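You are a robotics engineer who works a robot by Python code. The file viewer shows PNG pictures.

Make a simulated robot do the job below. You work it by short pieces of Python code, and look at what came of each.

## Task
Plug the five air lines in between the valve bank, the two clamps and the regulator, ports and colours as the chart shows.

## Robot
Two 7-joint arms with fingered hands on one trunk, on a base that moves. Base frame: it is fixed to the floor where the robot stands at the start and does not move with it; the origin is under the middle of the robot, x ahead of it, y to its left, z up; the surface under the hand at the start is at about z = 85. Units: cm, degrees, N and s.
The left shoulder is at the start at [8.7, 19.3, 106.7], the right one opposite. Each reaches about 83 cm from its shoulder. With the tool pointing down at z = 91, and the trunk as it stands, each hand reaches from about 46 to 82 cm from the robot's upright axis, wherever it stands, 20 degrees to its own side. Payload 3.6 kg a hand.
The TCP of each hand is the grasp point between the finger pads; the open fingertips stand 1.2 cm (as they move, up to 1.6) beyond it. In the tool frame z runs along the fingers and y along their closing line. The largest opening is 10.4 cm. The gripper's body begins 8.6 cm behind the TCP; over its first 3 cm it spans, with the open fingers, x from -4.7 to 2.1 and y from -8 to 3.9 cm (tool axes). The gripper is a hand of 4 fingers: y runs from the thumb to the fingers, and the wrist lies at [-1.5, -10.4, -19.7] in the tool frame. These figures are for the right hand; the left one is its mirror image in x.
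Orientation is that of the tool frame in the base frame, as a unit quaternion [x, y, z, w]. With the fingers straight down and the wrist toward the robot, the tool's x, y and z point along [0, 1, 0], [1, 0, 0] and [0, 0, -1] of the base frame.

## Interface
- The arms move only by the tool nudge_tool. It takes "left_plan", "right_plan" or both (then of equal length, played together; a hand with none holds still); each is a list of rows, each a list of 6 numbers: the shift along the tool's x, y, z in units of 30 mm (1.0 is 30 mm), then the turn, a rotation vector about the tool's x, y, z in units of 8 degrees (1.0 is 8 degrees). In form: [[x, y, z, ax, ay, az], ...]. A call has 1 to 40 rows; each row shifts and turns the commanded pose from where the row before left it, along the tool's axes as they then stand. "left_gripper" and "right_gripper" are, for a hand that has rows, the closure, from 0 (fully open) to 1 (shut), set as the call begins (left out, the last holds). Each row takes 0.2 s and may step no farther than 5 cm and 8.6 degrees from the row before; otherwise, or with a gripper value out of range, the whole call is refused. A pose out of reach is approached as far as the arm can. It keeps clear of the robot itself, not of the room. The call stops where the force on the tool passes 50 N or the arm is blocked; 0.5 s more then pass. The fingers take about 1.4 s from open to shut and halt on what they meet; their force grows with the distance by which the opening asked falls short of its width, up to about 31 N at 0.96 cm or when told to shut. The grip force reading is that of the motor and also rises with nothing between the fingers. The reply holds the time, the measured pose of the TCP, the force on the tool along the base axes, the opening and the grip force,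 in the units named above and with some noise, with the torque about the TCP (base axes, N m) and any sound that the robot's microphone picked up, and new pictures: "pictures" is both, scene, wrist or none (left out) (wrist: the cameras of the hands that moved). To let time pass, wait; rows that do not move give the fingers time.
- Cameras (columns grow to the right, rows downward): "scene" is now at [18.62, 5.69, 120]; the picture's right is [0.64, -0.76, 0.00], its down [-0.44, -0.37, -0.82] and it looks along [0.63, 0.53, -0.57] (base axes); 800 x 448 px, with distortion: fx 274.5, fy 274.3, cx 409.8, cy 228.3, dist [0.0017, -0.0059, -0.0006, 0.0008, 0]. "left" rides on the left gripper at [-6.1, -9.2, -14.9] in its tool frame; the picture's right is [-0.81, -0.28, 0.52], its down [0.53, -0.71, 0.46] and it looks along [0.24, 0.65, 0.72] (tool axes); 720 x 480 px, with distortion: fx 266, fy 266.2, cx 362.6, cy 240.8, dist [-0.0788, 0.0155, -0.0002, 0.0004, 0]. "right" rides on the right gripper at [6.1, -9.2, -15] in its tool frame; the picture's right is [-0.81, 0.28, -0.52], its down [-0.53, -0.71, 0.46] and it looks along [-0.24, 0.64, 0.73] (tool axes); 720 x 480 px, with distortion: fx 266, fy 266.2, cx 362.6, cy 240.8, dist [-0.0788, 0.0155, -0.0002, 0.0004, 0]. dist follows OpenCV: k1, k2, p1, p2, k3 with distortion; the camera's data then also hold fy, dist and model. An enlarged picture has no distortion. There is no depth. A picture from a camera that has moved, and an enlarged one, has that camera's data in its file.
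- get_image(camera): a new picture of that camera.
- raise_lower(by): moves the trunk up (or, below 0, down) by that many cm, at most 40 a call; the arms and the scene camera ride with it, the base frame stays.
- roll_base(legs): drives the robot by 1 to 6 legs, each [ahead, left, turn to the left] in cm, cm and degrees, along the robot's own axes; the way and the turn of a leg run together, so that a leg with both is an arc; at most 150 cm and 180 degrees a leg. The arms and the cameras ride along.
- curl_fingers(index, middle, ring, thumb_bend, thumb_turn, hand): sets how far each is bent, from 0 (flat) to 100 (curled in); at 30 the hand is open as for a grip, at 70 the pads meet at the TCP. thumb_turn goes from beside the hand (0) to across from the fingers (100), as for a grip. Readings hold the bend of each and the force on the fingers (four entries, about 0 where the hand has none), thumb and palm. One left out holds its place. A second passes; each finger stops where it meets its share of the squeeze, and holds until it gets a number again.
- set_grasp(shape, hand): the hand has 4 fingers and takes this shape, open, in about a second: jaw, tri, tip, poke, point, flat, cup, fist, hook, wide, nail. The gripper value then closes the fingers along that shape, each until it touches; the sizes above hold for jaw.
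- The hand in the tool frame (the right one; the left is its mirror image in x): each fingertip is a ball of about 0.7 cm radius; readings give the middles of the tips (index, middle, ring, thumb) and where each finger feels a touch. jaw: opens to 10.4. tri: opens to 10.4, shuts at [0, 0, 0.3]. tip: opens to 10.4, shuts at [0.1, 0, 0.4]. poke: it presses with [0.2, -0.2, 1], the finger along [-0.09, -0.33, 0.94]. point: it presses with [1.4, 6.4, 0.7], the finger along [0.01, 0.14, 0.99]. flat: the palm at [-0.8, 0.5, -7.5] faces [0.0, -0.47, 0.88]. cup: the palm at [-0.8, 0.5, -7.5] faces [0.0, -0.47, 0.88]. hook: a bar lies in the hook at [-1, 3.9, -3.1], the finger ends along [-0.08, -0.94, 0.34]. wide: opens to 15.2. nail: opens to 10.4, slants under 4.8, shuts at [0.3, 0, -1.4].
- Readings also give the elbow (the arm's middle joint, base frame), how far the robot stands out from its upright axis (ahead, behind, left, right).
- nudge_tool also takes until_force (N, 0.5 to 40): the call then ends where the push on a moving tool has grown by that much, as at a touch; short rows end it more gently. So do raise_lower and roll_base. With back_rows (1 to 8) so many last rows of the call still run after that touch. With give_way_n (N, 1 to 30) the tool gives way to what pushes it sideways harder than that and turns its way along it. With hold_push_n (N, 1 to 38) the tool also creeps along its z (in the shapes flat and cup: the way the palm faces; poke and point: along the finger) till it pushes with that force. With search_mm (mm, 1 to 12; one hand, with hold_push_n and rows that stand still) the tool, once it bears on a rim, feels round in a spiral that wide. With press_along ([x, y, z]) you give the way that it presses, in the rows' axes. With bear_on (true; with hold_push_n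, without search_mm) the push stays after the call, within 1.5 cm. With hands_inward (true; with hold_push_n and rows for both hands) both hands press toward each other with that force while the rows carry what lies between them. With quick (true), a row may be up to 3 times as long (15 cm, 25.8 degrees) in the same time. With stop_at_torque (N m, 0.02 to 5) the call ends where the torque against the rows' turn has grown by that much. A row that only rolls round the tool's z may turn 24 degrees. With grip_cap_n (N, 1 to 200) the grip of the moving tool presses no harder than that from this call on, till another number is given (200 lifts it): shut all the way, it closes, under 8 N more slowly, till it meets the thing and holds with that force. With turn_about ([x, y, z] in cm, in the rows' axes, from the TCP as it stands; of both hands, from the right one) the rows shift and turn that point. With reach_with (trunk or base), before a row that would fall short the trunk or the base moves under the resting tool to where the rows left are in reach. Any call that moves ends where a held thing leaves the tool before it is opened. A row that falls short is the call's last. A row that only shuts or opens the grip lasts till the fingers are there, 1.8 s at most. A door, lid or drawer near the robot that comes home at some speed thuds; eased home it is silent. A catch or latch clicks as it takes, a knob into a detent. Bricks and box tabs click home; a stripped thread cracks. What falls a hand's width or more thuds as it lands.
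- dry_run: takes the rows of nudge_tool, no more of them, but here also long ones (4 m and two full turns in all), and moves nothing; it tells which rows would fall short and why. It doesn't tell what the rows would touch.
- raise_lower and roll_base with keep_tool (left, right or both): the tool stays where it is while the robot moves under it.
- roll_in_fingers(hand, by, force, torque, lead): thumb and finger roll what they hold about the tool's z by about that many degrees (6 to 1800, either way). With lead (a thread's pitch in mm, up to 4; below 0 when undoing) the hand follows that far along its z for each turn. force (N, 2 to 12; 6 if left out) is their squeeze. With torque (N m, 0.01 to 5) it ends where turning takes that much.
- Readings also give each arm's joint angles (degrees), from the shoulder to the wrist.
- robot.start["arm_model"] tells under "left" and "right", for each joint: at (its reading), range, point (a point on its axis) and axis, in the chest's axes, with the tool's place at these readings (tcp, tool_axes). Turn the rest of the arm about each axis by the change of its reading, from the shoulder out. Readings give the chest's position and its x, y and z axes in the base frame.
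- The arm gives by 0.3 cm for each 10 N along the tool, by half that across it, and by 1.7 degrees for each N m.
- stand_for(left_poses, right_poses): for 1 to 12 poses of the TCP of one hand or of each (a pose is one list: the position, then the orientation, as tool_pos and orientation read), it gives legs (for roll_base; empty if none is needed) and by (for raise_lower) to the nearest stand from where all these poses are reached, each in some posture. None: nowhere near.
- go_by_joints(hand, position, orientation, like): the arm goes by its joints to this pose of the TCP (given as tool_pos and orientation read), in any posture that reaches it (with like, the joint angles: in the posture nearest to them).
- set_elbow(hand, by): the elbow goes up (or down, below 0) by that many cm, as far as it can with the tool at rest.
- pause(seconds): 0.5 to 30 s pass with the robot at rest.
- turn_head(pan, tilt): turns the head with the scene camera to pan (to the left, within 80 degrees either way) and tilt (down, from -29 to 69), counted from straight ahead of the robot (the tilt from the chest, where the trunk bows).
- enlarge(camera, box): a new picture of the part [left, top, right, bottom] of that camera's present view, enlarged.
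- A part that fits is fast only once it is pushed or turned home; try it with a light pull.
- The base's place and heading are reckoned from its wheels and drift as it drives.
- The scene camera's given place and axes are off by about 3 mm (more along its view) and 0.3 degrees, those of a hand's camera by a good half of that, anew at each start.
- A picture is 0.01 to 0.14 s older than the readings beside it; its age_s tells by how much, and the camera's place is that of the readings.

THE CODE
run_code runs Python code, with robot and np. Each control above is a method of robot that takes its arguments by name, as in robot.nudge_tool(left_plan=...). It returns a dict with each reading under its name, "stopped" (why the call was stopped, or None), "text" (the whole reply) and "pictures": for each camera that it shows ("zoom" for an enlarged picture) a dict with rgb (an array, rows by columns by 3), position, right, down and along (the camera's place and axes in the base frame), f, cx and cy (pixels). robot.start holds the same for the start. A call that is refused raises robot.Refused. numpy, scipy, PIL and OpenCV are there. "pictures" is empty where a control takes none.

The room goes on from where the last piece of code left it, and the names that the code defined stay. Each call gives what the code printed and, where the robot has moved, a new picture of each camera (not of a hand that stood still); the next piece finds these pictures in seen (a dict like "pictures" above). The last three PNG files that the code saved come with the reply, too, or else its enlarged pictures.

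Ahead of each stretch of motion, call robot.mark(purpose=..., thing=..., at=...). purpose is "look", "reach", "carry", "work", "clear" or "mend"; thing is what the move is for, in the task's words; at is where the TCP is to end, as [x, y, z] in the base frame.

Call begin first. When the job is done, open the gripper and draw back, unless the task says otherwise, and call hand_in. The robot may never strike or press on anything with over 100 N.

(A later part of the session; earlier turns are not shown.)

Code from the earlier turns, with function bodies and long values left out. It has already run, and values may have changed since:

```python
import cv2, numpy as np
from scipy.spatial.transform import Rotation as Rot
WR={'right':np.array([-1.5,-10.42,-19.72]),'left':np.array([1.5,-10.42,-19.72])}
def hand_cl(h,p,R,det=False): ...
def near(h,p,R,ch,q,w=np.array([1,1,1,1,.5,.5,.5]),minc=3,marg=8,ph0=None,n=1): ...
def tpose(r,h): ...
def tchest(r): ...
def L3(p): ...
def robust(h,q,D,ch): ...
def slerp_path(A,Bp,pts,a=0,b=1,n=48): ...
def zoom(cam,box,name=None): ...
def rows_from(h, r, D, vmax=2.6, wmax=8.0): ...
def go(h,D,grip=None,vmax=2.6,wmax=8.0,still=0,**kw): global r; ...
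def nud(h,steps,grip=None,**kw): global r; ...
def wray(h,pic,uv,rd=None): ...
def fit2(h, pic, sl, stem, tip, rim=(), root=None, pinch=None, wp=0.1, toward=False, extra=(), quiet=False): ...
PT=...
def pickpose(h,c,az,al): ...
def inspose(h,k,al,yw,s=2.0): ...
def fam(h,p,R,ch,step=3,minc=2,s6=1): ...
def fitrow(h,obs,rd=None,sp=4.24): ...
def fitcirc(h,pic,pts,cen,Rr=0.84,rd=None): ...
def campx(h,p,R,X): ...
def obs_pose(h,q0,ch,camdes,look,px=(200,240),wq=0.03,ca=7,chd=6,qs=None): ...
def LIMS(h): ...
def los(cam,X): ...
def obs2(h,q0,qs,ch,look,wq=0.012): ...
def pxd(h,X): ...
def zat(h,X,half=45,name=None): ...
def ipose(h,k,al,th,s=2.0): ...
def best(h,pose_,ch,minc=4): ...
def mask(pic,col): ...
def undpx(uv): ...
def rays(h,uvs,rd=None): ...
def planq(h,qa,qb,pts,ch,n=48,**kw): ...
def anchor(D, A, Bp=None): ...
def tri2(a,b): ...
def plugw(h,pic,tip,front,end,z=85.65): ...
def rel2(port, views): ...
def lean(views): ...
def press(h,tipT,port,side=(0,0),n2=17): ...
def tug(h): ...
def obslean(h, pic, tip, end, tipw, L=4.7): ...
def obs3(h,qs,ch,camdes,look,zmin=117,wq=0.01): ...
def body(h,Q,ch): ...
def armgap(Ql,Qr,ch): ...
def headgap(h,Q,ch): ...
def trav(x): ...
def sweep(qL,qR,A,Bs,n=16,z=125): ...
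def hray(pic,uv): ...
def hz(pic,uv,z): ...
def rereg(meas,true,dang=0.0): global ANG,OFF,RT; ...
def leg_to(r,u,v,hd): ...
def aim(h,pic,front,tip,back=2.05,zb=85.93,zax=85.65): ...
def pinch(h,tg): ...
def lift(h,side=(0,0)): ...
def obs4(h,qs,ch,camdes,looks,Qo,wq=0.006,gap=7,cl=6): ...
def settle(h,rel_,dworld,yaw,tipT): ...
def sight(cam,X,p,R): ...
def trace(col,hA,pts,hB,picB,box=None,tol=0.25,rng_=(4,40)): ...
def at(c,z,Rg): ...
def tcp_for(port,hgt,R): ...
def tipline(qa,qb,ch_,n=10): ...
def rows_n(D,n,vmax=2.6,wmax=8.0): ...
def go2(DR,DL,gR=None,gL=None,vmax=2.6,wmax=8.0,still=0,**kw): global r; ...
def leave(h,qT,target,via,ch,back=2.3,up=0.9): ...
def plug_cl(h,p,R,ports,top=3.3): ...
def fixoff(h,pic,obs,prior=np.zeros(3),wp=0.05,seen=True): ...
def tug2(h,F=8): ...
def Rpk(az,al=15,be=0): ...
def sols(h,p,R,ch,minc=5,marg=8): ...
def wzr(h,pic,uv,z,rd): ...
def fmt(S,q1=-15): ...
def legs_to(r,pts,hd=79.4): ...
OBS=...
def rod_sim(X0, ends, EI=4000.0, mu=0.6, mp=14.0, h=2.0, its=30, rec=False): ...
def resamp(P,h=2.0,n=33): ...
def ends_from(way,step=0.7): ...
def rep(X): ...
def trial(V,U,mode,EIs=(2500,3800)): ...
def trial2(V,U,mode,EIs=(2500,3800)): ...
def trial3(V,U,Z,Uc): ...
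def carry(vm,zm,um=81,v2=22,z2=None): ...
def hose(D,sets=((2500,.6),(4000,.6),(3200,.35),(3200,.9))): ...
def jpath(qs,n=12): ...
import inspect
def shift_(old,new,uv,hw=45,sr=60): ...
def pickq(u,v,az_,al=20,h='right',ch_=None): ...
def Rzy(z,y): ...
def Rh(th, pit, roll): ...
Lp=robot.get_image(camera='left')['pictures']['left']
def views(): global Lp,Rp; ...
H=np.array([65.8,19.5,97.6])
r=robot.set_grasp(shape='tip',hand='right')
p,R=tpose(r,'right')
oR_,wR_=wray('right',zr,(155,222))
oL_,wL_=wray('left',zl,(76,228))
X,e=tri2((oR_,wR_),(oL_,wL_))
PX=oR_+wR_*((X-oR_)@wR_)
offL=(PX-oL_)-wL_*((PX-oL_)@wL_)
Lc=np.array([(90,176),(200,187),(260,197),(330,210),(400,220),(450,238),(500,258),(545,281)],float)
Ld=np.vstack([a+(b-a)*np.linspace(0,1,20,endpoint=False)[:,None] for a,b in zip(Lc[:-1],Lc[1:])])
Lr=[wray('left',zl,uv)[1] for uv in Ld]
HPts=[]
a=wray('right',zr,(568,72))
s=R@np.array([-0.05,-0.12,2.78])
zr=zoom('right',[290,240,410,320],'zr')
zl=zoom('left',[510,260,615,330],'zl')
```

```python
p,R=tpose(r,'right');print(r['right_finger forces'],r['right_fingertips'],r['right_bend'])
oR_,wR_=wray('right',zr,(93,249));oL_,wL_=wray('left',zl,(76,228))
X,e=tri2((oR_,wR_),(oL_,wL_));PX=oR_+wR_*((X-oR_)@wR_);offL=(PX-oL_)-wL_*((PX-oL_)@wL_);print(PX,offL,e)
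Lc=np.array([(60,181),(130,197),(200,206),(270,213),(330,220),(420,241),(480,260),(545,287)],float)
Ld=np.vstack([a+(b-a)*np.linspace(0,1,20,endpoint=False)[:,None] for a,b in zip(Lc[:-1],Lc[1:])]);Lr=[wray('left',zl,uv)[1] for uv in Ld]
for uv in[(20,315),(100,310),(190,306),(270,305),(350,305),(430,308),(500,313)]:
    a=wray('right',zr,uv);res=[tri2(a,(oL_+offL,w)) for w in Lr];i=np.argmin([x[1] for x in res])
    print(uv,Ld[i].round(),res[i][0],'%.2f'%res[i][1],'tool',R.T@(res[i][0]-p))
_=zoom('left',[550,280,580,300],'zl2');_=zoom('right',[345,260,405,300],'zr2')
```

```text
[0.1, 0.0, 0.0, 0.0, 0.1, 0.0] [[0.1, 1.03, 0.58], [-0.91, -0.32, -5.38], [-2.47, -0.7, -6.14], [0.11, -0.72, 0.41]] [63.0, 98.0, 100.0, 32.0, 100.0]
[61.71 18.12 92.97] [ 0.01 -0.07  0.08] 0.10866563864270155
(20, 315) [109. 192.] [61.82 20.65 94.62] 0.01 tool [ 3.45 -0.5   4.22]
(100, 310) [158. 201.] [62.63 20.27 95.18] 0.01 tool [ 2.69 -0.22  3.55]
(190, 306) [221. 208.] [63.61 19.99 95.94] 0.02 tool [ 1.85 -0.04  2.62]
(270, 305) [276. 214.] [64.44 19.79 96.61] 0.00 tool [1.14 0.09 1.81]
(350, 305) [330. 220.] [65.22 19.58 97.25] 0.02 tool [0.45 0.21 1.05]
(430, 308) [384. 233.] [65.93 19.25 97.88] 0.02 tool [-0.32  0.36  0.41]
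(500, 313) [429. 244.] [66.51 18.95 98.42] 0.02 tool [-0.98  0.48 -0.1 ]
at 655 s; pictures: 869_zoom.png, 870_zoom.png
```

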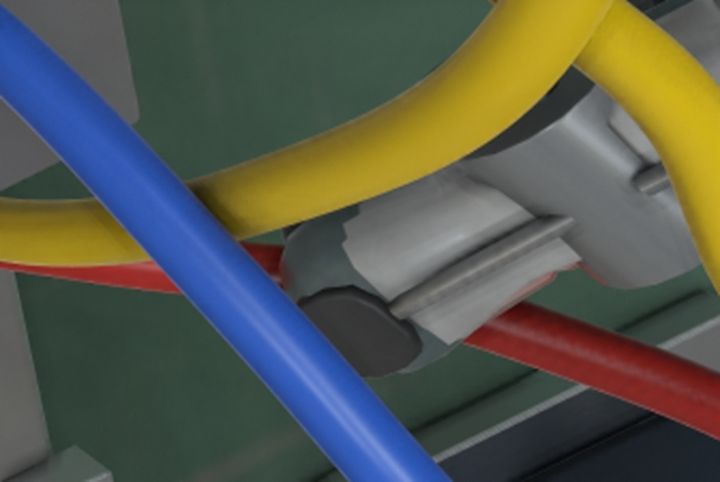

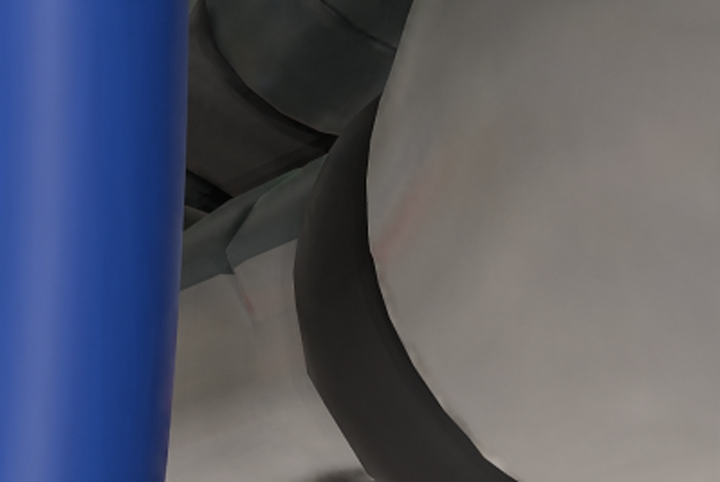

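```python
robot.mark(purpose='mend',thing='red air line: draw it back over the bank',at=L3(np.array([85,14,110.])))
nud('right',[[0.3,-0.05,0.1],[0.7,-0.1,0.2],[0.9,-0.15,0.25],[0.7,-0.1,0.2],[0.3,-0.05,0.1]]);print(r.get('right_touch'))
zl=zoom('left',[490,245,640,345],'zl')
```

```text
t 656.3 stop None | p [69.06 19.29 98.88] F [-0.3  0.3  0.1] open 0.0 ff 8.5 [0.0, 0.1, 0.0, 0.0, 0.0, 0.1]
   idx [0.1  1.03 0.58] thb [ 0.11 -0.72  0.41] q [   9  102  -60   77  -71   85 -132] elb [ 63.  22. 135.]
None
at 656 s; pictures: scene, right, 872_zoom.png
```

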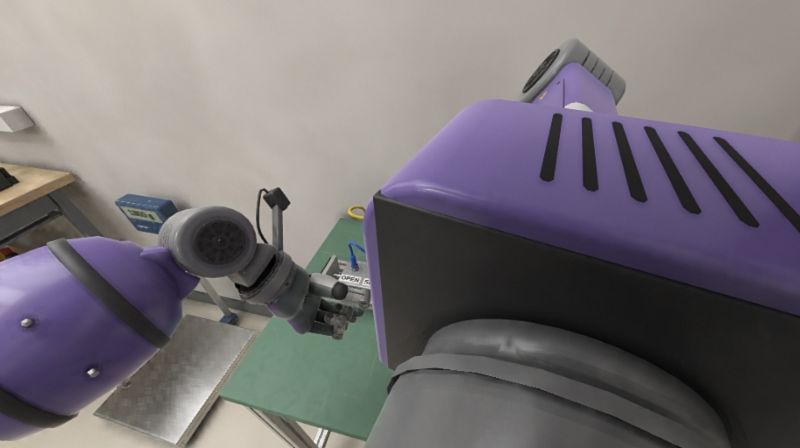

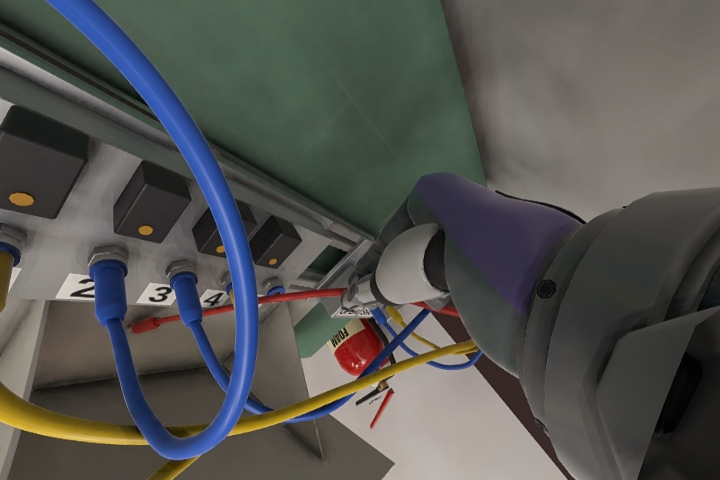

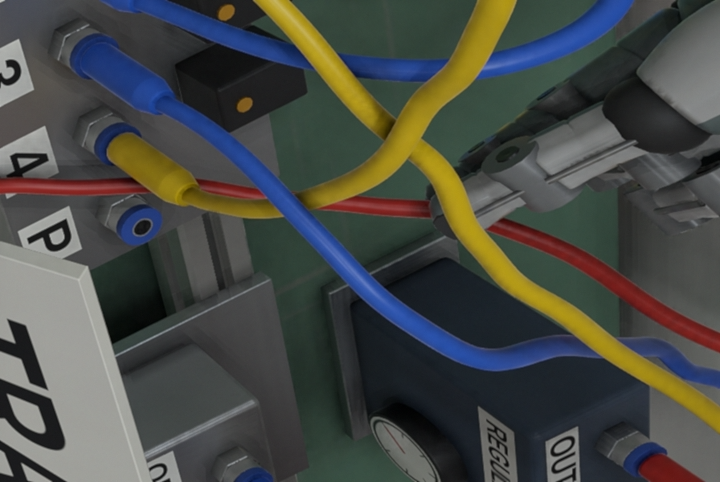

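```python
tT=np.array([0.7,-0.15,0.7]);tT/=np.linalg.norm(tT);aT=-WR['right']/np.linalg.norm(WR['right'])
def Rta(t,a):
    t=np.array(t,float);t/=np.linalg.norm(t);a=np.array(a,float);a/=np.linalg.norm(a)
    return Rot.align_vectors([t,a],[tT,aT])[0].as_matrix()
p,R=tpose(r,'right');q0=np.array(r['right_joint angles']);ch=tchest(r);print('t',R@tT,'a',R@aT,q0)
def show(P_,R_,qn):
    P_=np.array(P_,float);q=near('right',P_,R_,ch,qn,marg=5)
    print(P_,'t',np.round(R_@tT,2),'a',np.round(R_@aT,2),None if q is None else np.round(q).astype(int),'wrist',np.round(P_+R_@WR['right']),'cl %.1f'%hand_cl('right',P_,R_));return q
for P_,t,a in[((77,17,101),(-0.7,0.35,-0.6),(-0.35,-0.55,-0.75)),((84,12,106),(-0.7,0.15,-0.7),(0,-0.6,-0.8)),((84,12,106),(-0.6,0.35,-0.7),(0,-0.4,-0.9)),((84,8,104),(-0.75,-0.1,-0.65),(0,-0.8,-0.6)),((84,13,109),(-0.4,0.55,-0.73),(0,-0.3,-0.95)),
   ((83,22,106),(0,0.75,-0.66),(-0.1,-0.05,-1)),((82,20,92),(0,0.9,-0.44),(-0.15,0.2,-0.97)),((82,20,92),(0,0.8,-0.6),(-0.15,0,-1)),((82,20,92),(0.1,0.85,-0.5),(-0.15,0.1,-1))]:
    show(P_,Rta(t,a),q0)
```

```text
t [-0.75  0.26 -0.61] a [-0.46 -0.6  -0.66] [   9.4  101.5  -59.5   76.8  -71.4   84.9 -131.7]
[ 77.  17. 101.] t [-0.71  0.31 -0.63] a [-0.38 -0.52 -0.77] [  11  101  -62   59  -68   81 -149] wrist [ 86.  29. 118.] cl 1.9
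[ 84.  12. 106.] t [-0.67  0.09 -0.74] a [-0.06 -0.56 -0.82] [  13  112  -72   65  -69   61 -163] wrist [ 85.  25. 124.] cl -0.8
[ 84.  12. 106.] t [-0.59  0.32 -0.74] a [-0.04 -0.37 -0.93] [  23  116  -82   67  -58   53 -165] wrist [ 85.  20. 127.] cl -0.5
[ 84.   8. 104.] t [-0.72 -0.16 -0.67] a [-0.06 -0.78 -0.63] [   4  104  -66   60  -84   68 -162] wrist [ 85.  25. 118.] cl -0.9
[ 84.  13. 109.] t [-0.39  0.52 -0.76] a [-0.02 -0.27 -0.96] [  36  121  -84   68  -63   60 -149] wrist [ 84.  19. 131.] cl 0.2
[ 83.  22. 106.] t [ 0.    0.76 -0.65] a [-0.1  -0.07 -0.99] [  21  116  -75   66  -45   61 -121] wrist [ 85.  23. 128.] cl 1.9
[82. 20. 92.] t [ 0.    0.9  -0.43] a [-0.15  0.19 -0.97] [   0   96  -82   48    3   52 -154] wrist [ 85.  16. 114.] cl 1.7
[82. 20. 92.] t [-0.   0.8 -0.6] a [-0.15  0.   -0.99] [   3   98  -75   53  -25   50 -133] wrist [ 85.  20. 114.] cl 1.8
[82. 20. 92.] t [ 0.1   0.85 -0.52] a [-0.14  0.12 -0.98] [   1   97  -80   52   -8   50 -138] wrist [ 85.  17. 114.] cl 1.1
at 656 s; pictures: none, as the robot has not moved
```

```python
PB=np.array([81.,11.5,109.]);RB=Rta((-0.62,0.3,-0.72),(-0.06,-0.42,-0.9));qB=show(PB,RB,q0)
D,Q=planq('right',q0,qB,[p,np.array([73.5,17.8,100.3]),np.array([78,15,103.5]),PB],ch)
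D=anchor(D,(p,R),(PB,RB));robust('right',q0,D,ch)
print([round(hand_cl('right',a,b),1) for a,b in D[::4]],np.round(Q[::8]).astype(int))
dr=robot.dry_run(right_plan=rows_from('right',r,D))['text'];print(dr[:100])
if dr.startswith('every') and min(hand_cl('right',a,b) for a,b in D)>1.4:
    robot.mark(purpose='mend',thing='red air line: draw it back over the bank',at=L3(PB))
    go('right',D,vmax=1.4,wmax=5,still=2);print(r.get('heard'));views()
```

```text
[ 81.   11.5 109. ] t [-0.62  0.29 -0.73] a [-0.07 -0.41 -0.91] [  29  122  -82   76  -66   59 -161] wrist [ 83.  21. 129.] cl 2.3
  end [  25  123  -82   76  -62   57 -162] [ 58.  17. 145.] min arm 7.8 hand 2.3 maxerr [0. 0.]
  end [  14  124  -81   76  -52   52 -166] [ 59.  20. 146.] min arm 7.8 hand 2.3 maxerr [0. 0.]
  end [  44  122  -84   76  -77   67 -158] [ 58.  13. 142.] min arm 7.9 hand 2.3 maxerr [0. 0.]
[np.float64(4.9), np.float64(6.4), np.float64(6.7), np.float64(6.1), np.float64(5.7), np.float64(5.3), np.float64(4.9), np.float64(4.7), np.float64(4.0), np.float64(3.4), np.float64(2.9), np.float64(2.5), np.float64(2.3)] [[   9  102  -60   77  -71   85 -132]
 [  13  104  -64   75  -71   79 -136]
 [  16  107  -68   75  -71   74 -141]
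 [  19  110  -72   74  -70   70 -146]
 [  22  114  -76   74  -69   66 -151]
 [  25  118  -79   75  -67   62 -156]
 [  29  122  -82   76  -66   59 -161]]
every row is in reach
right fingertips at the last pose, as now bent (base frame): [[80.2, 26.7, 107
t 660.0 stop None | p [ 80.81  11.53 108.98] F [ 0.3  1.3 -0.7] open 0.0 ff 7.9 [0.0, 0.0, 0.0, 0.1, 0.1, 0.0]
   idx [0.1  1.03 0.58] thb [ 0.11 -0.72  0.41] q [  24  123  -82   76  -61   56 -162] elb [ 58.  17. 145.]
None
at 660 s; pictures: scene, right, a.png, rr.png
```

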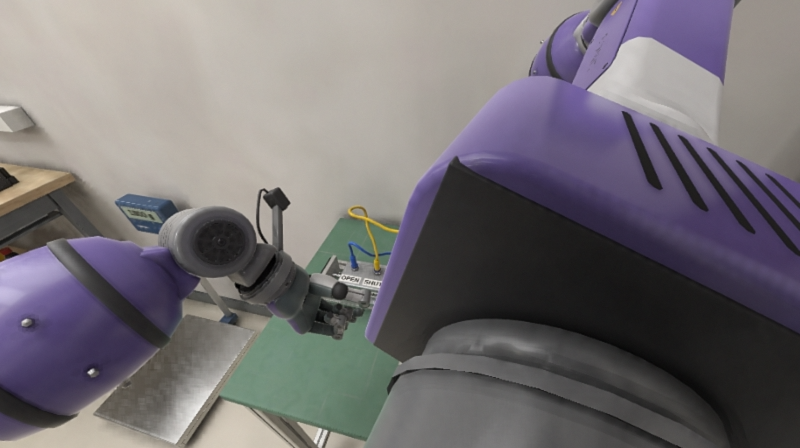

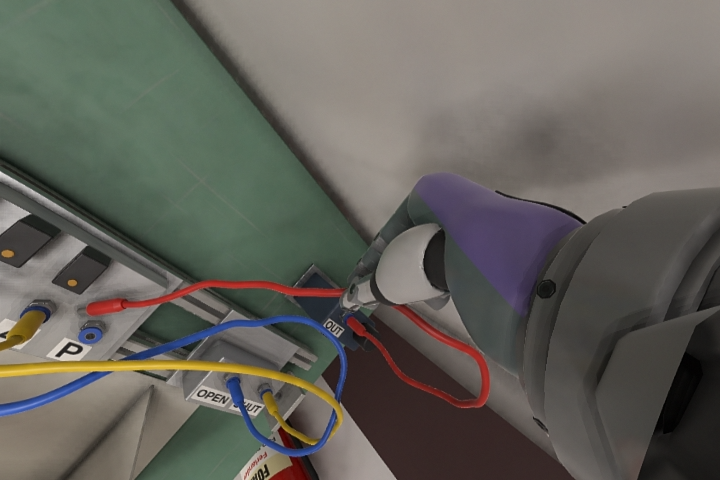

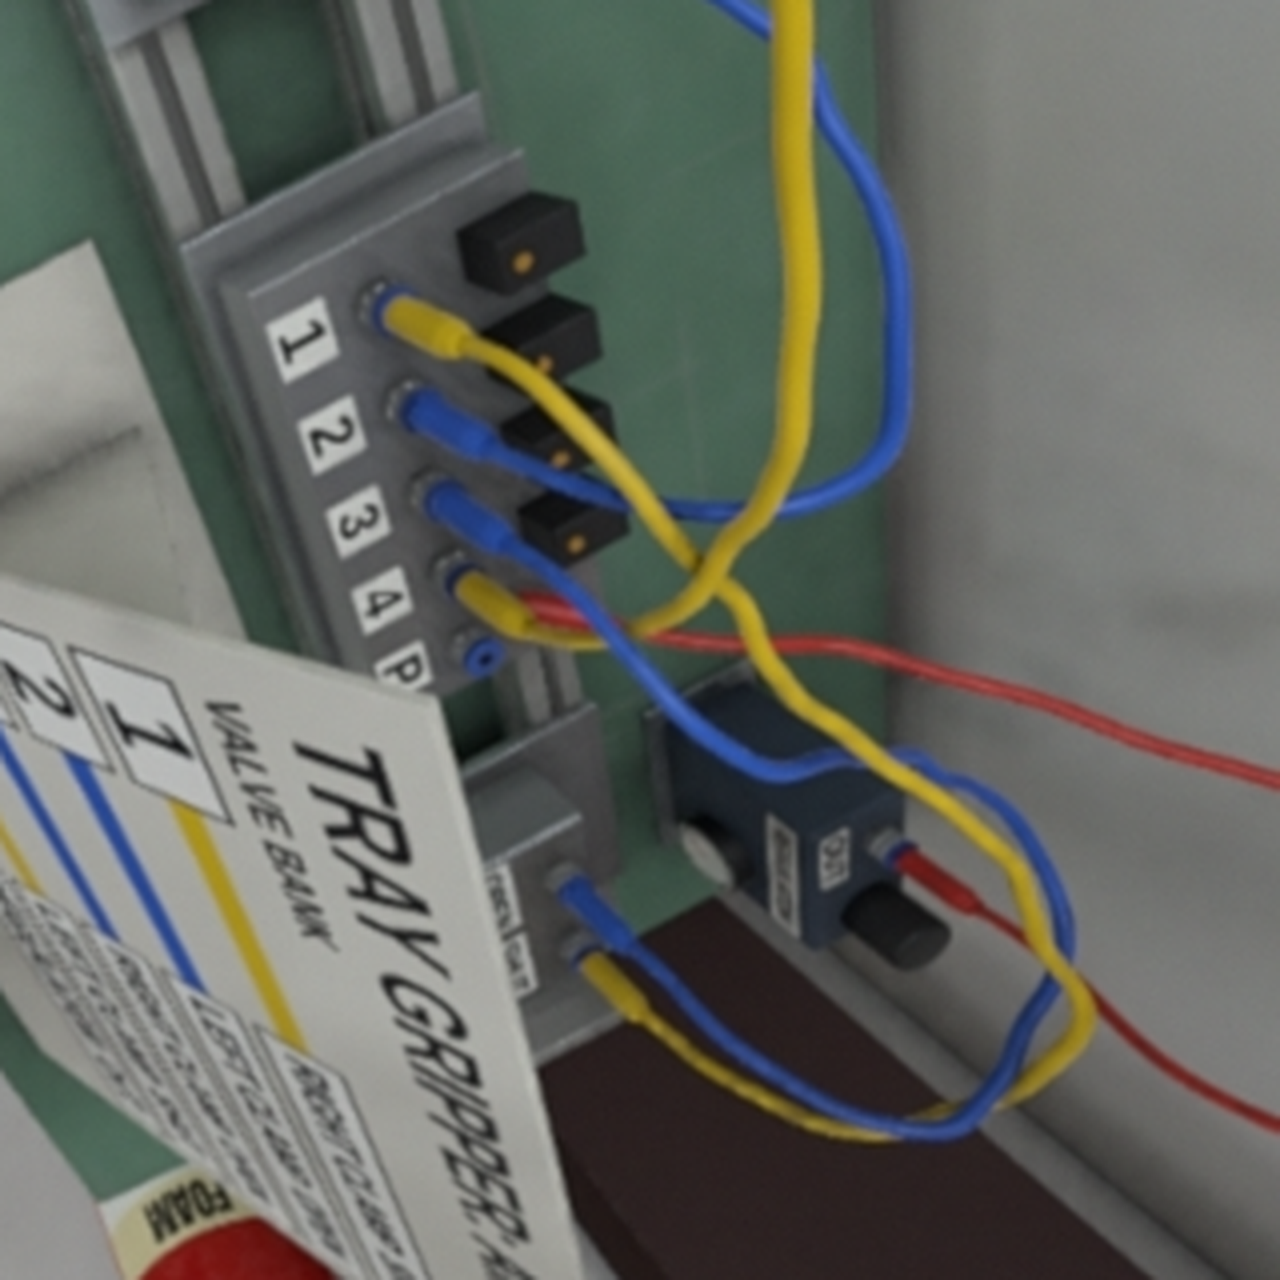

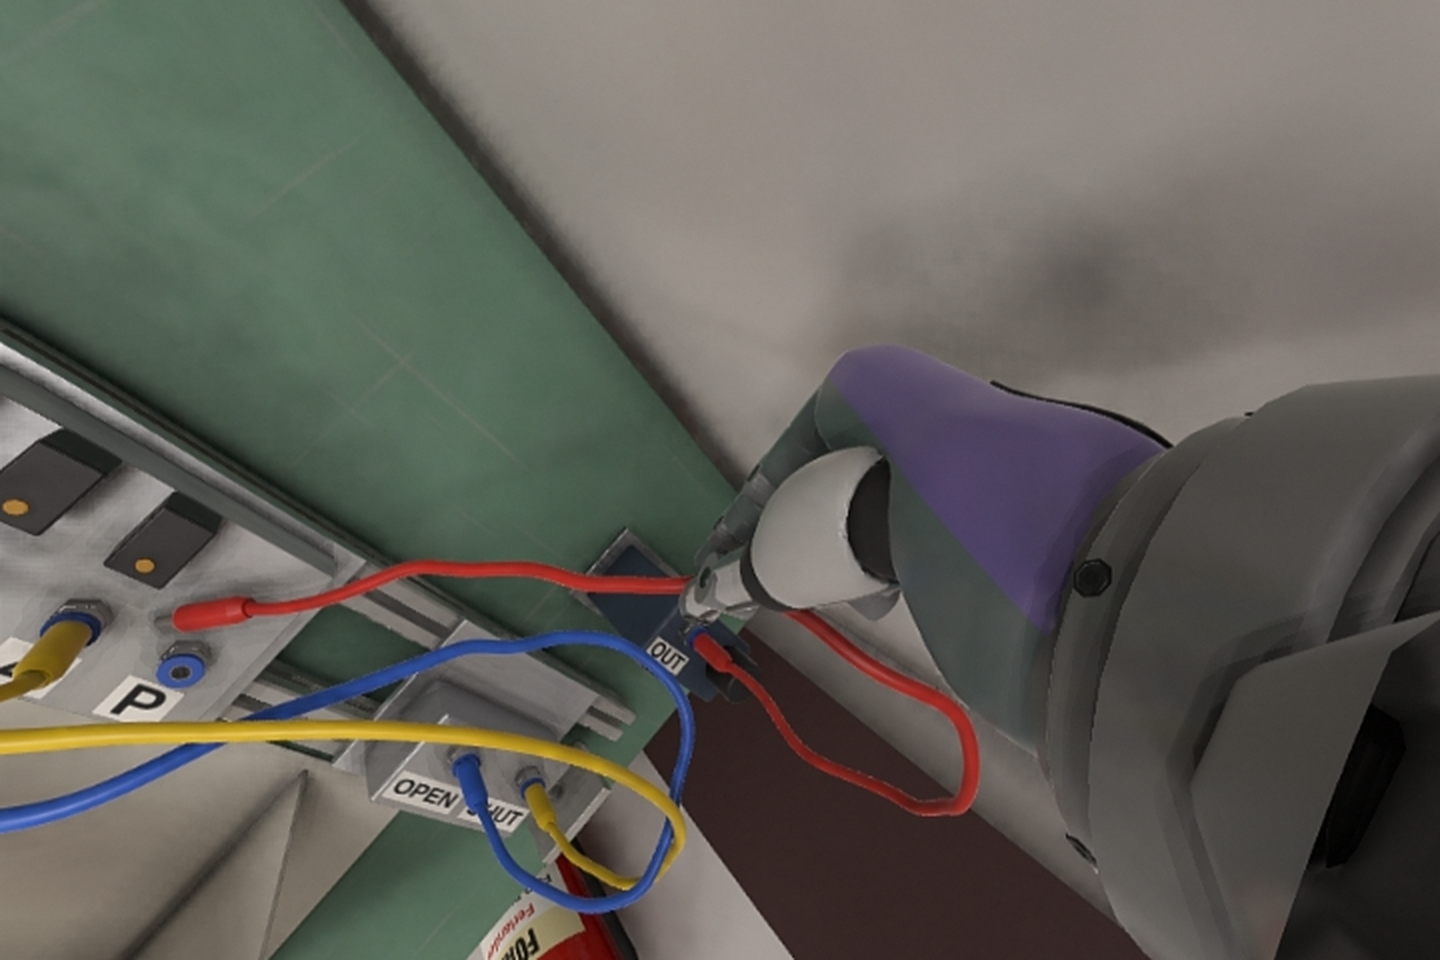

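```python
p,R=tpose(r,'right');q0=np.array(r['right_joint angles']);ch=tchest(r)
PC=np.array([82.,13.,115.5]);RC=Rta((-0.15,0.55,-0.82),(-0.1,-0.25,-0.96));qC=show(PC,RC,q0)
D=slerp_path(R,RC,[p,np.array([81.3,11.3,112.5]),PC],0.25,1,n=24);robust('right',q0,D,ch)
print([round(float(hand_cl('right',a,b)),1) for a,b in D[::3]])
dr=robot.dry_run(right_plan=rows_from('right',r,D,1.0,4))['text'];print(dr[:100])
if dr.startswith('every') and min(hand_cl('right',a,b) for a,b in D)>1.4:
    robot.mark(purpose='mend',thing='red air line: lay its plug on the table behind the rail',at=L3(PC))
    go('right',D,vmax=1.0,wmax=4,still=4);print(r.get('heard'));views()
```

```text
[ 82.   13.  115.5] t [-0.15  0.59 -0.79] a [-0.09 -0.3  -0.95] [  21  128  -80   68  -50   67 -136] wrist [ 84.  20. 137.] cl 2.4
  end [  20  128  -80   68  -50   67 -136] [ 57.  18. 147.] min arm 7.1 hand 2.2 maxerr [0. 0.]
  end [  23  127  -79   68  -53   69 -134] [ 57.  17. 147.] min arm 7.1 hand 2.2 maxerr [0. 0.]
  end [  18  128  -80   68  -47   66 -137] [ 57.  19. 148.] min arm 7.1 hand 2.2 maxerr [0. 0.]
[2.5, 2.4, 2.2, 2.2, 2.3, 2.3, 2.4, 2.5, 2.4]
every row is in reach
right fingertips at the last pose, as now bent (base frame): [[81.1, 28.0, 114
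t 663.9 stop None | p [ 81.97  12.88 115.68] F [ 0.2 -0.  -1. ] open 0.0 ff 8.0 [0.0, 0.1, 0.0, 0.1, 0.0, 0.1]
   idx [0.1  1.03 0.58] thb [ 0.08 -0.7   0.48] q [  21  128  -80   68  -50   67 -136] elb [ 57.  18. 147.]
None
at 664 s; pictures: scene, right, a.png, rr.png
```

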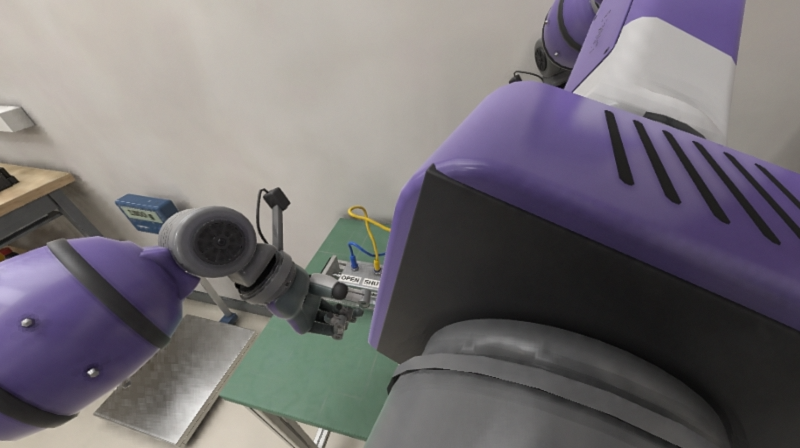

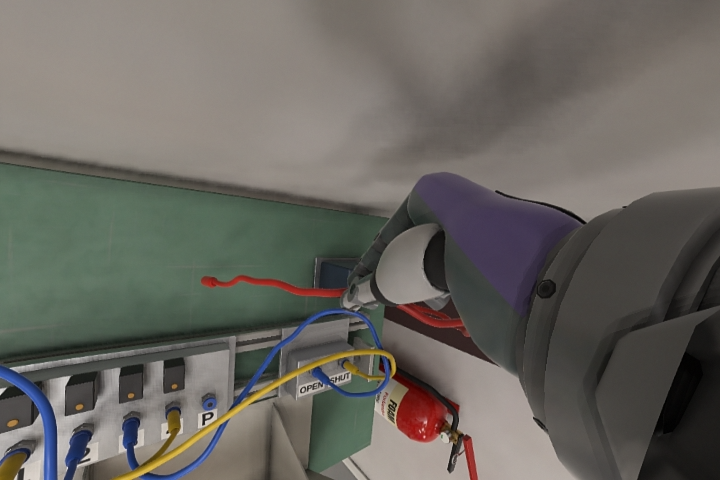

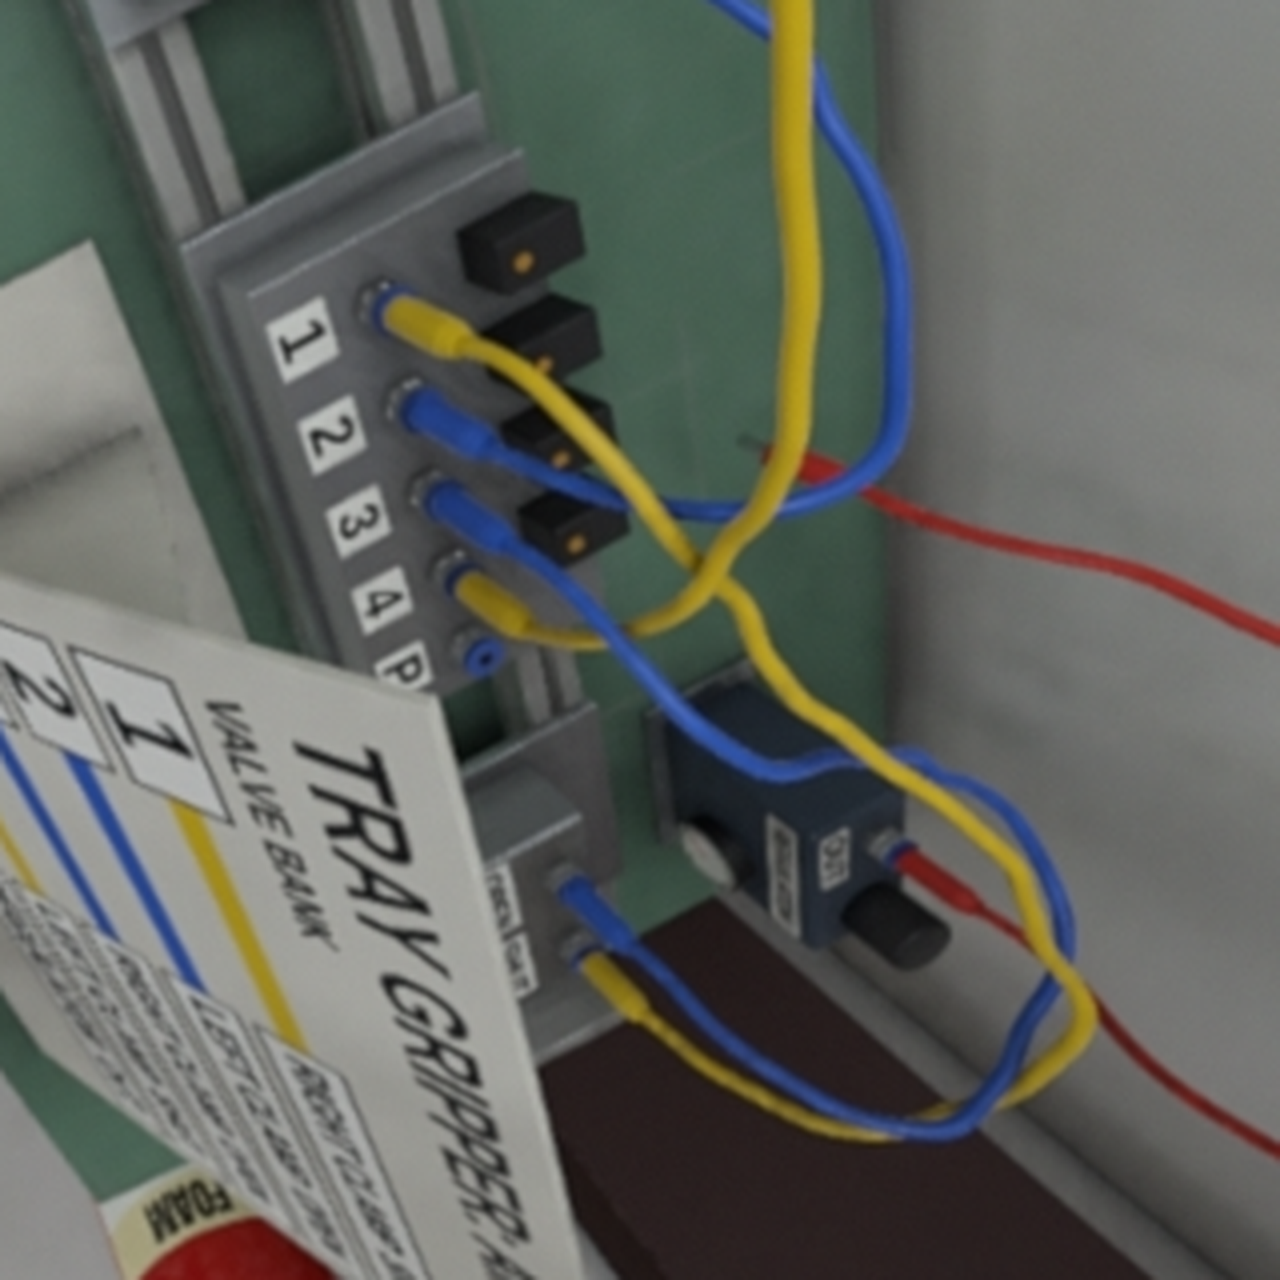

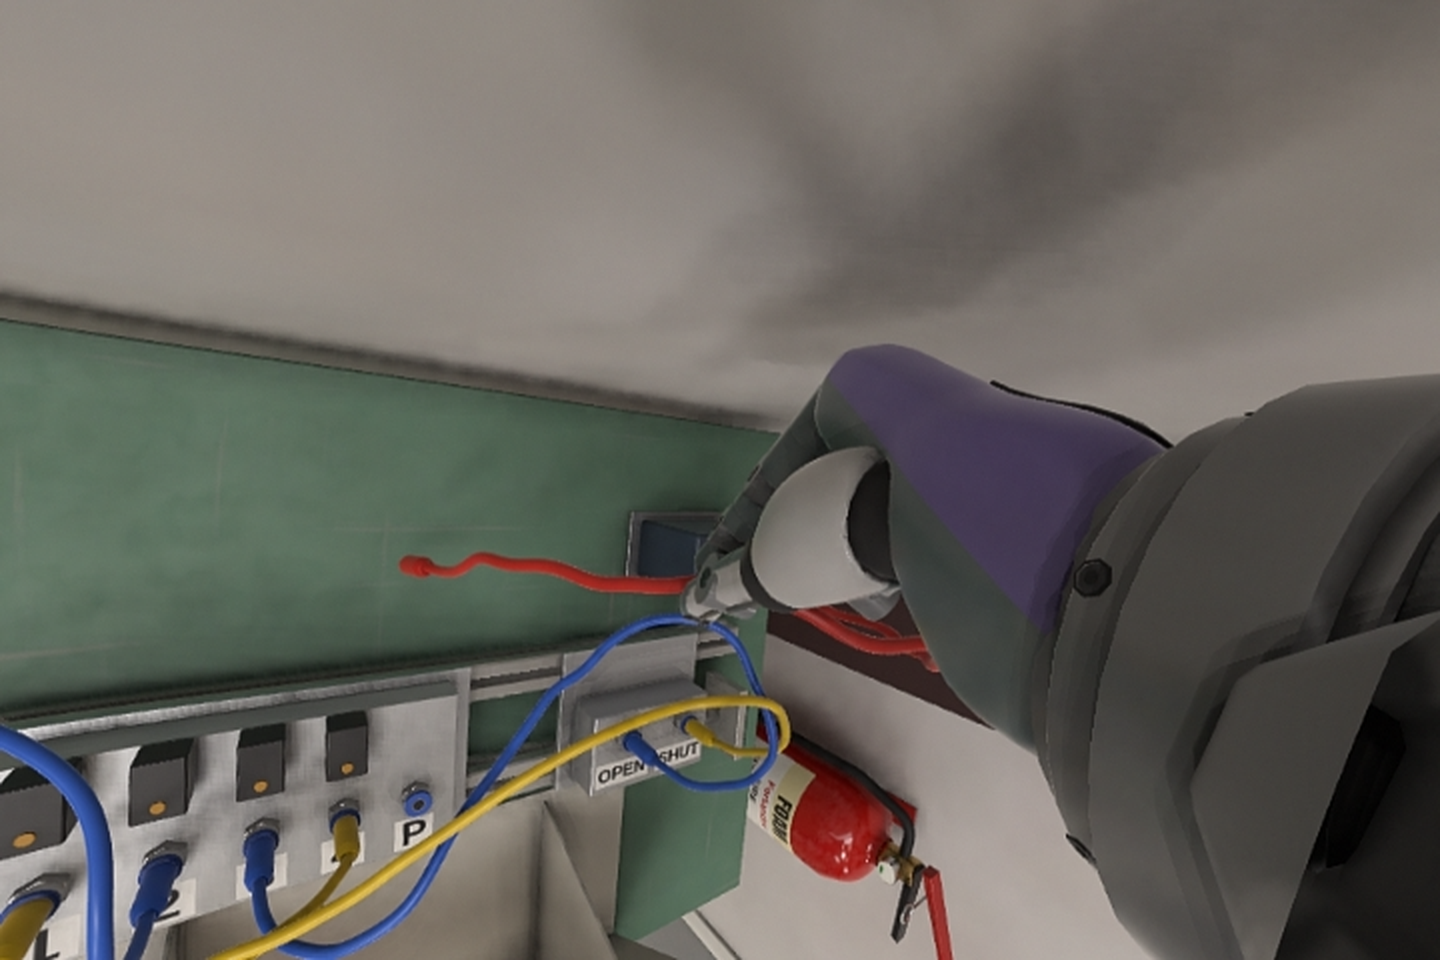

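```python
print('red');trace('r','right',[(203,283),(215,284),(228,284),(243,279),(270,283),(295,291),(320,292)],'left',Lp,rng_=(10,50),tol=0.3)
o,w=rays('right',[(201,283)]);o2,w2=rays('left',[(585,239.5)]);print('tip',tri2((o,w[0]),(o2,w2[0])))
p,R=tpose(r,'right');print(p,R@tT,OBS)
pin=p+R@np.array([0,0.2,0.6])
for EI in(2000,4000,8000):
    t0=R@tT;X0=pin+np.outer(np.arange(-1,14)*2.0,t0)
    X=rod_sim(X0,[(pin,t0)]*4,EI=EI)[-1];print(EI,np.round(X[[3,5,7,9,11,14]],1).tolist())
```

```text
red
(203, 283) [array([77.9, 19.2, 92.7])]
(215, 284) [array([78.2, 18.2, 95.1]), array([77.6, 17.7, 92.4])]
(228, 284) [array([79.1, 17.7, 99.2])]
(243, 279) [array([ 80.4,  17.1, 102.9])]
(270, 283) []
(295, 291) []
(320, 292) []
tip (array([77.18, 18.98, 89.73]), np.float64(0.04930212530879277))
[ 81.97  12.88 115.68] [-0.16  0.59 -0.79] [[ 74.8  80.2 -12.6  -3.   80.   94.8]
 [ 57.1  68.1  14.8  37.   80.   91.4]
 [ 64.8  68.2  20.3  35.5  80.   93.6]
 [ 55.   69.1 -13.   66.   80.   88.4]
 [ 58.   64.7  -7.    4.6  80.   92.8]
 [ 58.   64.7  46.6  58.2  80.   92.8]]
2000 [[81.3, 14.4, 111.5], [81.0, 15.6, 107.7], [80.8, 16.3, 103.8], [80.7, 16.9, 99.8], [80.6, 17.4, 95.9], [80.4, 18.0, 89.9]]
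4000 [[81.3, 14.6, 111.6], [80.9, 16.1, 107.9], [80.6, 17.3, 104.1], [80.3, 18.3, 100.3], [80.1, 19.2, 96.4], [79.7, 20.5, 90.5]]
8000 [[81.2, 14.8, 111.7], [80.8, 16.6, 108.2], [80.3, 18.2, 104.5], [80.0, 19.7, 100.8], [79.6, 21.0, 97.1], [79.0, 23.1, 91.5]]
at 664 s; pictures: none, as the robot has not moved
```

```python
src=inspect.getsource(rod_sim).replace('def rod_sim(X0,ends,','def rod2(X0,pins,').replace('for P,dd in ends:','for pn in pins:').replace('Xp=X.copy();X[0]=P-dd*h;X[1]=P','Xp=X.copy()')
src=src.replace("            H+=np.diag(dg.ravel())","            if pn is not None:\n                for i,Y in((21,pn[0]),(22,pn[0]+pn[1]*h)): g[i]+=2e4*(X[i]-Y);dg[i]+=2e4\n            H+=np.diag(dg.ravel())")
exec(src)
from scipy.interpolate import CubicHermiteSpline
P0=np.array([78.2,-4.6,99.7]);t0=R@tT
def herm(k):
    c_=CubicHermiteSpline([0,1],[P0,pin],[np.array([0,0,k]),t0*k])(np.linspace(0,1,200));s=np.r_[0,np.cumsum(np.linalg.norm(np.diff(c_,axis=0),axis=1))];return c_,s
k=min(np.arange(20,120.),key=lambda k:abs(herm(k)[1][-1]-40));c_,s=herm(k)
XA=np.array([np.interp(np.linspace(0,s[-1],21),s,c_[:,i]) for i in range(3)]).T
X0=np.vstack([P0-[0,0,2],XA,pin+np.outer(np.arange(1,14)*2.0,t0)])
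X0=rod2(X0,[(pin,t0)]*5,EI=3000)[-1];print(np.round(X0[::4],1).tolist())
def unit(v): v=np.array(v,float);return v/np.linalg.norm(v)
def lay(keys,EI=3000,mu=0.6):
    pins=[];a=(pin,t0)
    for b in keys:
        b=(np.array(b[0],float),unit(b[1]));n=int(np.linalg.norm(b[0]-a[0])/1.2)+2
        pins+=[(a[0]+(b[0]-a[0])*f,unit(a[1]+(b[1]-a[1])*f)) for f in np.linspace(0,1,n)[1:]];a=b
    o=rod2(X0,pins,EI=EI,mu=mu,its=12);X1=o[-1];X2=rod2(X1,[None]*14,EI=EI,mu=mu,its=20)[-1]
    for nm,X in(('held',X1),('free',X2)):
        e=X[-1]-X[-3];print('  ',nm,'tip',np.round(X[-1],1),'az %.0f'%np.degrees(np.arctan2(e[1],e[0])),np.round(X[[6,11,16,21,26,30]]).astype(int).tolist())
    return o,X2
OPT={'i':[((82,26,110),(0,.7,-.7)),((82,15,93),(0,.85,-.5))],
 'i2':[((82,15,110),(0,.6,-.8)),((81,6,96),(0,.8,-.6))],
 'ii':[((82,13,112),(.5,.2,-.84)),((77,16,104),(.5,.2,-.84)),((75,16,98),(.3,.5,-.8))],
 'ii2':[((82,10,111),(.5,0,-.85)),((76,17,105),(.5,-.1,-.85)),((75,17,97),(.3,.5,-.8))]}
for k_,v_ in OPT.items():
    for mu in(0.5,1.0):
        print(k_,mu);_=lay(v_,mu=mu)
```

```text
[[78.2, -4.6, 97.7], [78.5, -5.7, 105.6], [79.8, -6.6, 113.4], [81.7, -2.8, 119.9], [82.7, 4.8, 120.9], [82.1, 11.4, 116.6], [81.0, 15.8, 110.0], [80.3, 18.2, 102.4], [79.9, 19.9, 94.6]]
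i 0.5
   held tip [82.1 39.5 85.3] az 90 [[81, -3, 109], [86, 5, 109], [85, 10, 101], [82, 15, 93], [82, 24, 88], [82, 32, 86]]
   free tip [78.6 40.5 85.3] az 110 [[84, -1, 106], [91, 4, 101], [92, 9, 92], [89, 17, 87], [84, 26, 85], [81, 33, 85]]
i 1.0
   held tip [82.7 39.4 85.3] az 88 [[81, -3, 109], [86, 5, 109], [85, 10, 101], [82, 15, 93], [82, 24, 88], [82, 31, 86]]
   free tip [82.1 39.8 85.3] az 91 [[85, -2, 106], [91, 2, 100], [91, 7, 92], [87, 15, 86], [84, 24, 85], [82, 32, 85]]
i2 0.5
   held tip [84.2 29.1 85.3] az 78 [[80, -7, 109], [88, -4, 111], [86, 1, 103], [81, 6, 96], [82, 14, 90], [83, 21, 87]]
   free tip [80.9 30.3 85.3] az 102 [[85, -8, 104], [91, -9, 97], [91, -3, 89], [88, 5, 86], [85, 15, 85], [83, 22, 85]]
i2 1.0
   held tip [81.8 28.7 85.3] az 86 [[80, -7, 109], [88, -4, 111], [86, 1, 103], [81, 6, 96], [81, 14, 90], [81, 21, 86]]
   free tip [81.1 29.1 85.3] az 90 [[85, -8, 104], [91, -9, 97], [91, -4, 89], [86, 4, 85], [82, 13, 85], [81, 21, 85]]
ii 0.5
   held tip [91.7 14.7 85.3] az -36 [[76, -3, 109], [72, 4, 113], [72, 12, 107], [75, 16, 98], [79, 20, 90], [85, 19, 86]]
   free tip [91.7 15.3 85.3] az -29 [[73, 0, 106], [67, 7, 104], [65, 14, 98], [68, 20, 90], [77, 21, 86], [85, 19, 85]]
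ii 1.0
   held tip [87.9 16.4 85.3] az -43 [[76, -3, 109], [72, 4, 113], [72, 12, 107], [75, 16, 98], [76, 22, 90], [82, 22, 85]]
   free tip [88.5 16.9 85.3] az -32 [[74, 0, 107], [68, 8, 106], [65, 16, 101], [67, 22, 94], [74, 24, 87], [82, 21, 85]]
ii2 0.5
   held tip [91.4  8.8 85.3] az -47 [[76, -3, 109], [72, 5, 112], [72, 13, 105], [75, 17, 97], [80, 19, 89], [86, 15, 86]]
   free tip [91.7  9.2 85.3] az -44 [[73, 0, 106], [67, 8, 103], [65, 14, 96], [70, 19, 89], [79, 18, 86], [86, 15, 85]]
ii2 1.0
   held tip [88.4 10.4 85.3] az -55 [[76, -3, 109], [72, 5, 112], [72, 13, 105], [75, 17, 97], [78, 21, 89], [84, 17, 85]]
   free tip [89.5 11.2 85.3] az -42 [[73, 0, 106], [67, 8, 104], [65, 15, 98], [68, 21, 91], [77, 21, 86], [83, 16, 85]]
at 664 s; pictures: none, as the robot has not moved
```

```python
SUP=np.vstack([a+(b-a)*np.linspace(0,1,8,endpoint=False)[:,None] for L_ in([[62.3,22.3,103],[65.6,18.1,102.8],[72,11.7,101.4],[75.3,6.6,102],[75.8,3.5,103.5],[73,-1,106]],[[64.5,24.3,103.2],[68.2,17.7,103.9],[71,12,105],[71.9,6,106],[70,1,107.5]]) for a,b in zip(np.array(L_)[:-1],np.array(L_)[1:])])
src2=src.replace("            if pn is not None:","            Dv=X[:,None]-SUP[None];dn=np.linalg.norm(Dv,axis=2);j=dn.argmin(1);dm=dn[np.arange(n),j];on2=dm<1.5;nv=Dv[np.arange(n),j]/dm[:,None];g[on2]-=(60*(1.5-dm)[:,None]*nv)[on2];dg[dm<2.0]+=40\n            if pn is not None:")
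exec(src2)
def lay2(keys,EI,mu):
    pins=[];a=(pin,t0)
    for b in keys:
        b=(np.array(b[0],float),unit(b[1]));n=int(np.linalg.norm(b[0]-a[0])/1.2)+2
        pins+=[(a[0]+(b[0]-a[0])*f,unit(a[1]+(b[1]-a[1])*f)) for f in np.linspace(0,1,n)[1:]];a=b
    X1=rod2(X0,pins,EI=EI,mu=mu,its=12)[-1];X2=rod2(X1,[None]*14,EI=EI,mu=mu,its=20)[-1]
    f=lambda X:'(%.0f,%.0f) az%4.0f'%(X[-1,0],X[-1,1],np.degrees(np.arctan2(*(X[-1]-X[-3])[[1,0]])))
    return f(X1)+' -> '+f(X2),X2
OPT={'a':[((80,13,112),(0.1,.4,-.9)),((75,14,105),(.2,.4,-.9)),((74.5,14,99),(.2,.6,-.8))],
'b':[((80,13,112),(0.1,.4,-.9)),((75,17,105),(.1,.4,-.9)),((74.5,17,100),(.0,.6,-.8))],
'c':[((81,13,112),(0.1,.4,-.9)),((75,18,104),(.0,.4,-.9))],
'd':[((81,16,112),(0.1,.4,-.9)),((75,15,104),(.1,.5,-.85))],
'e':[((79,10,112),(0.2,.3,-.9)),((75,15,105),(.1,.4,-.9)),((74.5,15,100),(.0,.6,-.8))],
'f':[((82,13,112),(0.0,.5,-.85)),((75,16,105),(-.1,.5,-.85)),((75,16,101),(-.1,.6,-.8))]}
for k_,v_ in OPT.items():
    for EI,mu in((2000,0.5),(4000,0.5),(3000,1.0)):
        s_,X2=lay2(v_,EI,mu);print(k_,EI,mu,s_,np.round(X2[[6,11,16,21,26]]).astype(int).tolist())
```

```text
a 2000 0.5 (83,17) az -43 -> (85,20) az  -1 [[77, 0, 108], [75, 9, 111], [70, 17, 106], [67, 20, 98], [70, 20, 88]]
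a 4000 0.5 (92,23) az  10 -> (92,23) az -15 [[76, 1, 107], [73, 10, 108], [70, 18, 103], [70, 24, 95], [76, 26, 87]]
a 3000 1.0 (81,18) az -44 -> (81,18) az -47 [[76, 1, 107], [71, 10, 108], [68, 19, 106], [67, 26, 99], [70, 28, 90]]
b 2000 0.5 (81,18) az -49 -> (82,18) az -48 [[76, 2, 107], [72, 11, 107], [69, 20, 104], [67, 27, 98], [71, 28, 89]]
b 4000 0.5 (88,20) az -27 -> (88,20) az -27 [[76, 1, 107], [72, 10, 109], [69, 18, 105], [69, 24, 97], [74, 26, 89]]
b 3000 1.0 (81,19) az -47 -> (81,19) az -46 [[76, 1, 107], [72, 10, 108], [68, 19, 106], [67, 26, 99], [70, 28, 90]]
c 2000 0.5 (82,18) az -40 -> (82,18) az -47 [[76, 2, 107], [72, 11, 107], [69, 20, 104], [67, 27, 98], [71, 28, 89]]
c 4000 0.5 (82,19) az -33 -> (83,19) az -37 [[76, 0, 108], [72, 9, 110], [68, 18, 107], [67, 25, 100], [70, 27, 91]]
c 3000 1.0 (82,19) az -38 -> (82,19) az -46 [[76, 1, 107], [72, 10, 108], [69, 19, 105], [67, 26, 98], [71, 28, 90]]
d 2000 0.5 (82,21) az -19 -> (82,20) az -47 [[76, 2, 106], [72, 11, 106], [69, 20, 103], [67, 27, 97], [71, 30, 89]]
d 4000 0.5 (84,23) az  -1 -> (84,23) az -26 [[76, 0, 108], [71, 9, 110], [68, 18, 107], [67, 25, 100], [71, 28, 91]]
d 3000 1.0 (82,21) az -17 -> (82,21) az -38 [[76, 1, 107], [72, 10, 108], [68, 19, 106], [67, 26, 99], [70, 29, 90]]
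e 2000 0.5 (81,14) az -56 -> (81,14) az -52 [[76, 2, 106], [72, 11, 106], [69, 20, 103], [68, 27, 96], [71, 26, 87]]
e 4000 0.5 (87,14) az -38 -> (87,14) az -39 [[76, 0, 108], [72, 9, 109], [69, 18, 105], [69, 23, 97], [75, 23, 88]]
e 3000 1.0 (81,15) az -54 -> (81,15) az -48 [[76, 1, 107], [72, 10, 108], [69, 19, 105], [67, 25, 98], [71, 25, 89]]
f 2000 0.5 (82,19) az -31 -> (82,19) az -46 [[76, 2, 106], [72, 11, 107], [69, 20, 104], [67, 27, 97], [71, 29, 89]]
f 4000 0.5 (86,24) az  -7 -> (87,24) az -18 [[76, 1, 107], [72, 10, 109], [69, 18, 105], [68, 24, 97], [72, 27, 89]]
f 3000 1.0 (80,20) az -33 -> (80,20) az -42 [[76, 0, 108], [71, 9, 110], [68, 18, 107], [66, 26, 101], [69, 28, 92]]
at 664 s; pictures: none, as the robot has not moved
```

```python
p,R=tpose(r,'right');q0=np.array(r['right_joint angles']);ch=tchest(r)
PD=np.array([82.,12.,111.2]);RD=Rta((0.28,0.4,-0.87),(-0.13,-0.42,-0.9));qD=show(PD,RD,q0)
PE=np.array([75.5,12.5,104.5]);RE=Rta((0.15,0.45,-0.88),(-0.3,-0.33,-0.9));qE=show(PE,RE,qD)
D=slerp_path(R,RD,[p,np.array([82,12.3,114]),PD],0,0.7,n=24);robust('right',q0,D,ch)
print([round(float(hand_cl('right',a,b)),1) for a,b in D[::3]])
dr=robot.dry_run(right_plan=rows_from('right',r,D,0.8,4))['text'];print(dr[:100])
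if dr.startswith('every') and min(hand_cl('right',a,b) for a,b in D)>1.4:
    robot.mark(purpose='mend',thing='red air line: lay its plug on the table behind the rail',at=L3(PE))
    go('right',D,vmax=0.8,wmax=4,still=2);print(r.get('heard'));views()
```

```text
[ 82.   12.  111.2] t [ 0.28  0.39 -0.88] a [-0.13 -0.41 -0.9 ] [ 40 119 -80  68 -76  84 -92] wrist [ 85.  21. 131.] cl 0.2
[ 75.5  12.5 104.5] t [ 0.15  0.45 -0.88] a [-0.3  -0.33 -0.9 ] [ 40 118 -90  76 -65  78 -91] wrist [ 82.  20. 125.] cl 3.8
  end [   6  123  -78   68  -47   68 -101] [ 59.  22. 145.] min arm 6.2 hand 0.2 maxerr [0. 0.]
  end [ 17 122 -78  68 -57  72 -97] [ 59.  19. 145.] min arm 6.3 hand 0.2 maxerr [0. 0.]
  end [  -1  124  -79   68  -39   64 -104] [ 60.  24. 145.] min arm 6.2 hand 0.2 maxerr [0. 0.]
[2.4, 2.5, 2.9, 2.0, 1.0, 0.3, 0.2, 0.2, 0.2]
every row is in reach
right fingertips at the last pose, as now bent (base frame): [[81.1, 26.8, 110
at 666 s; pictures: scene
```

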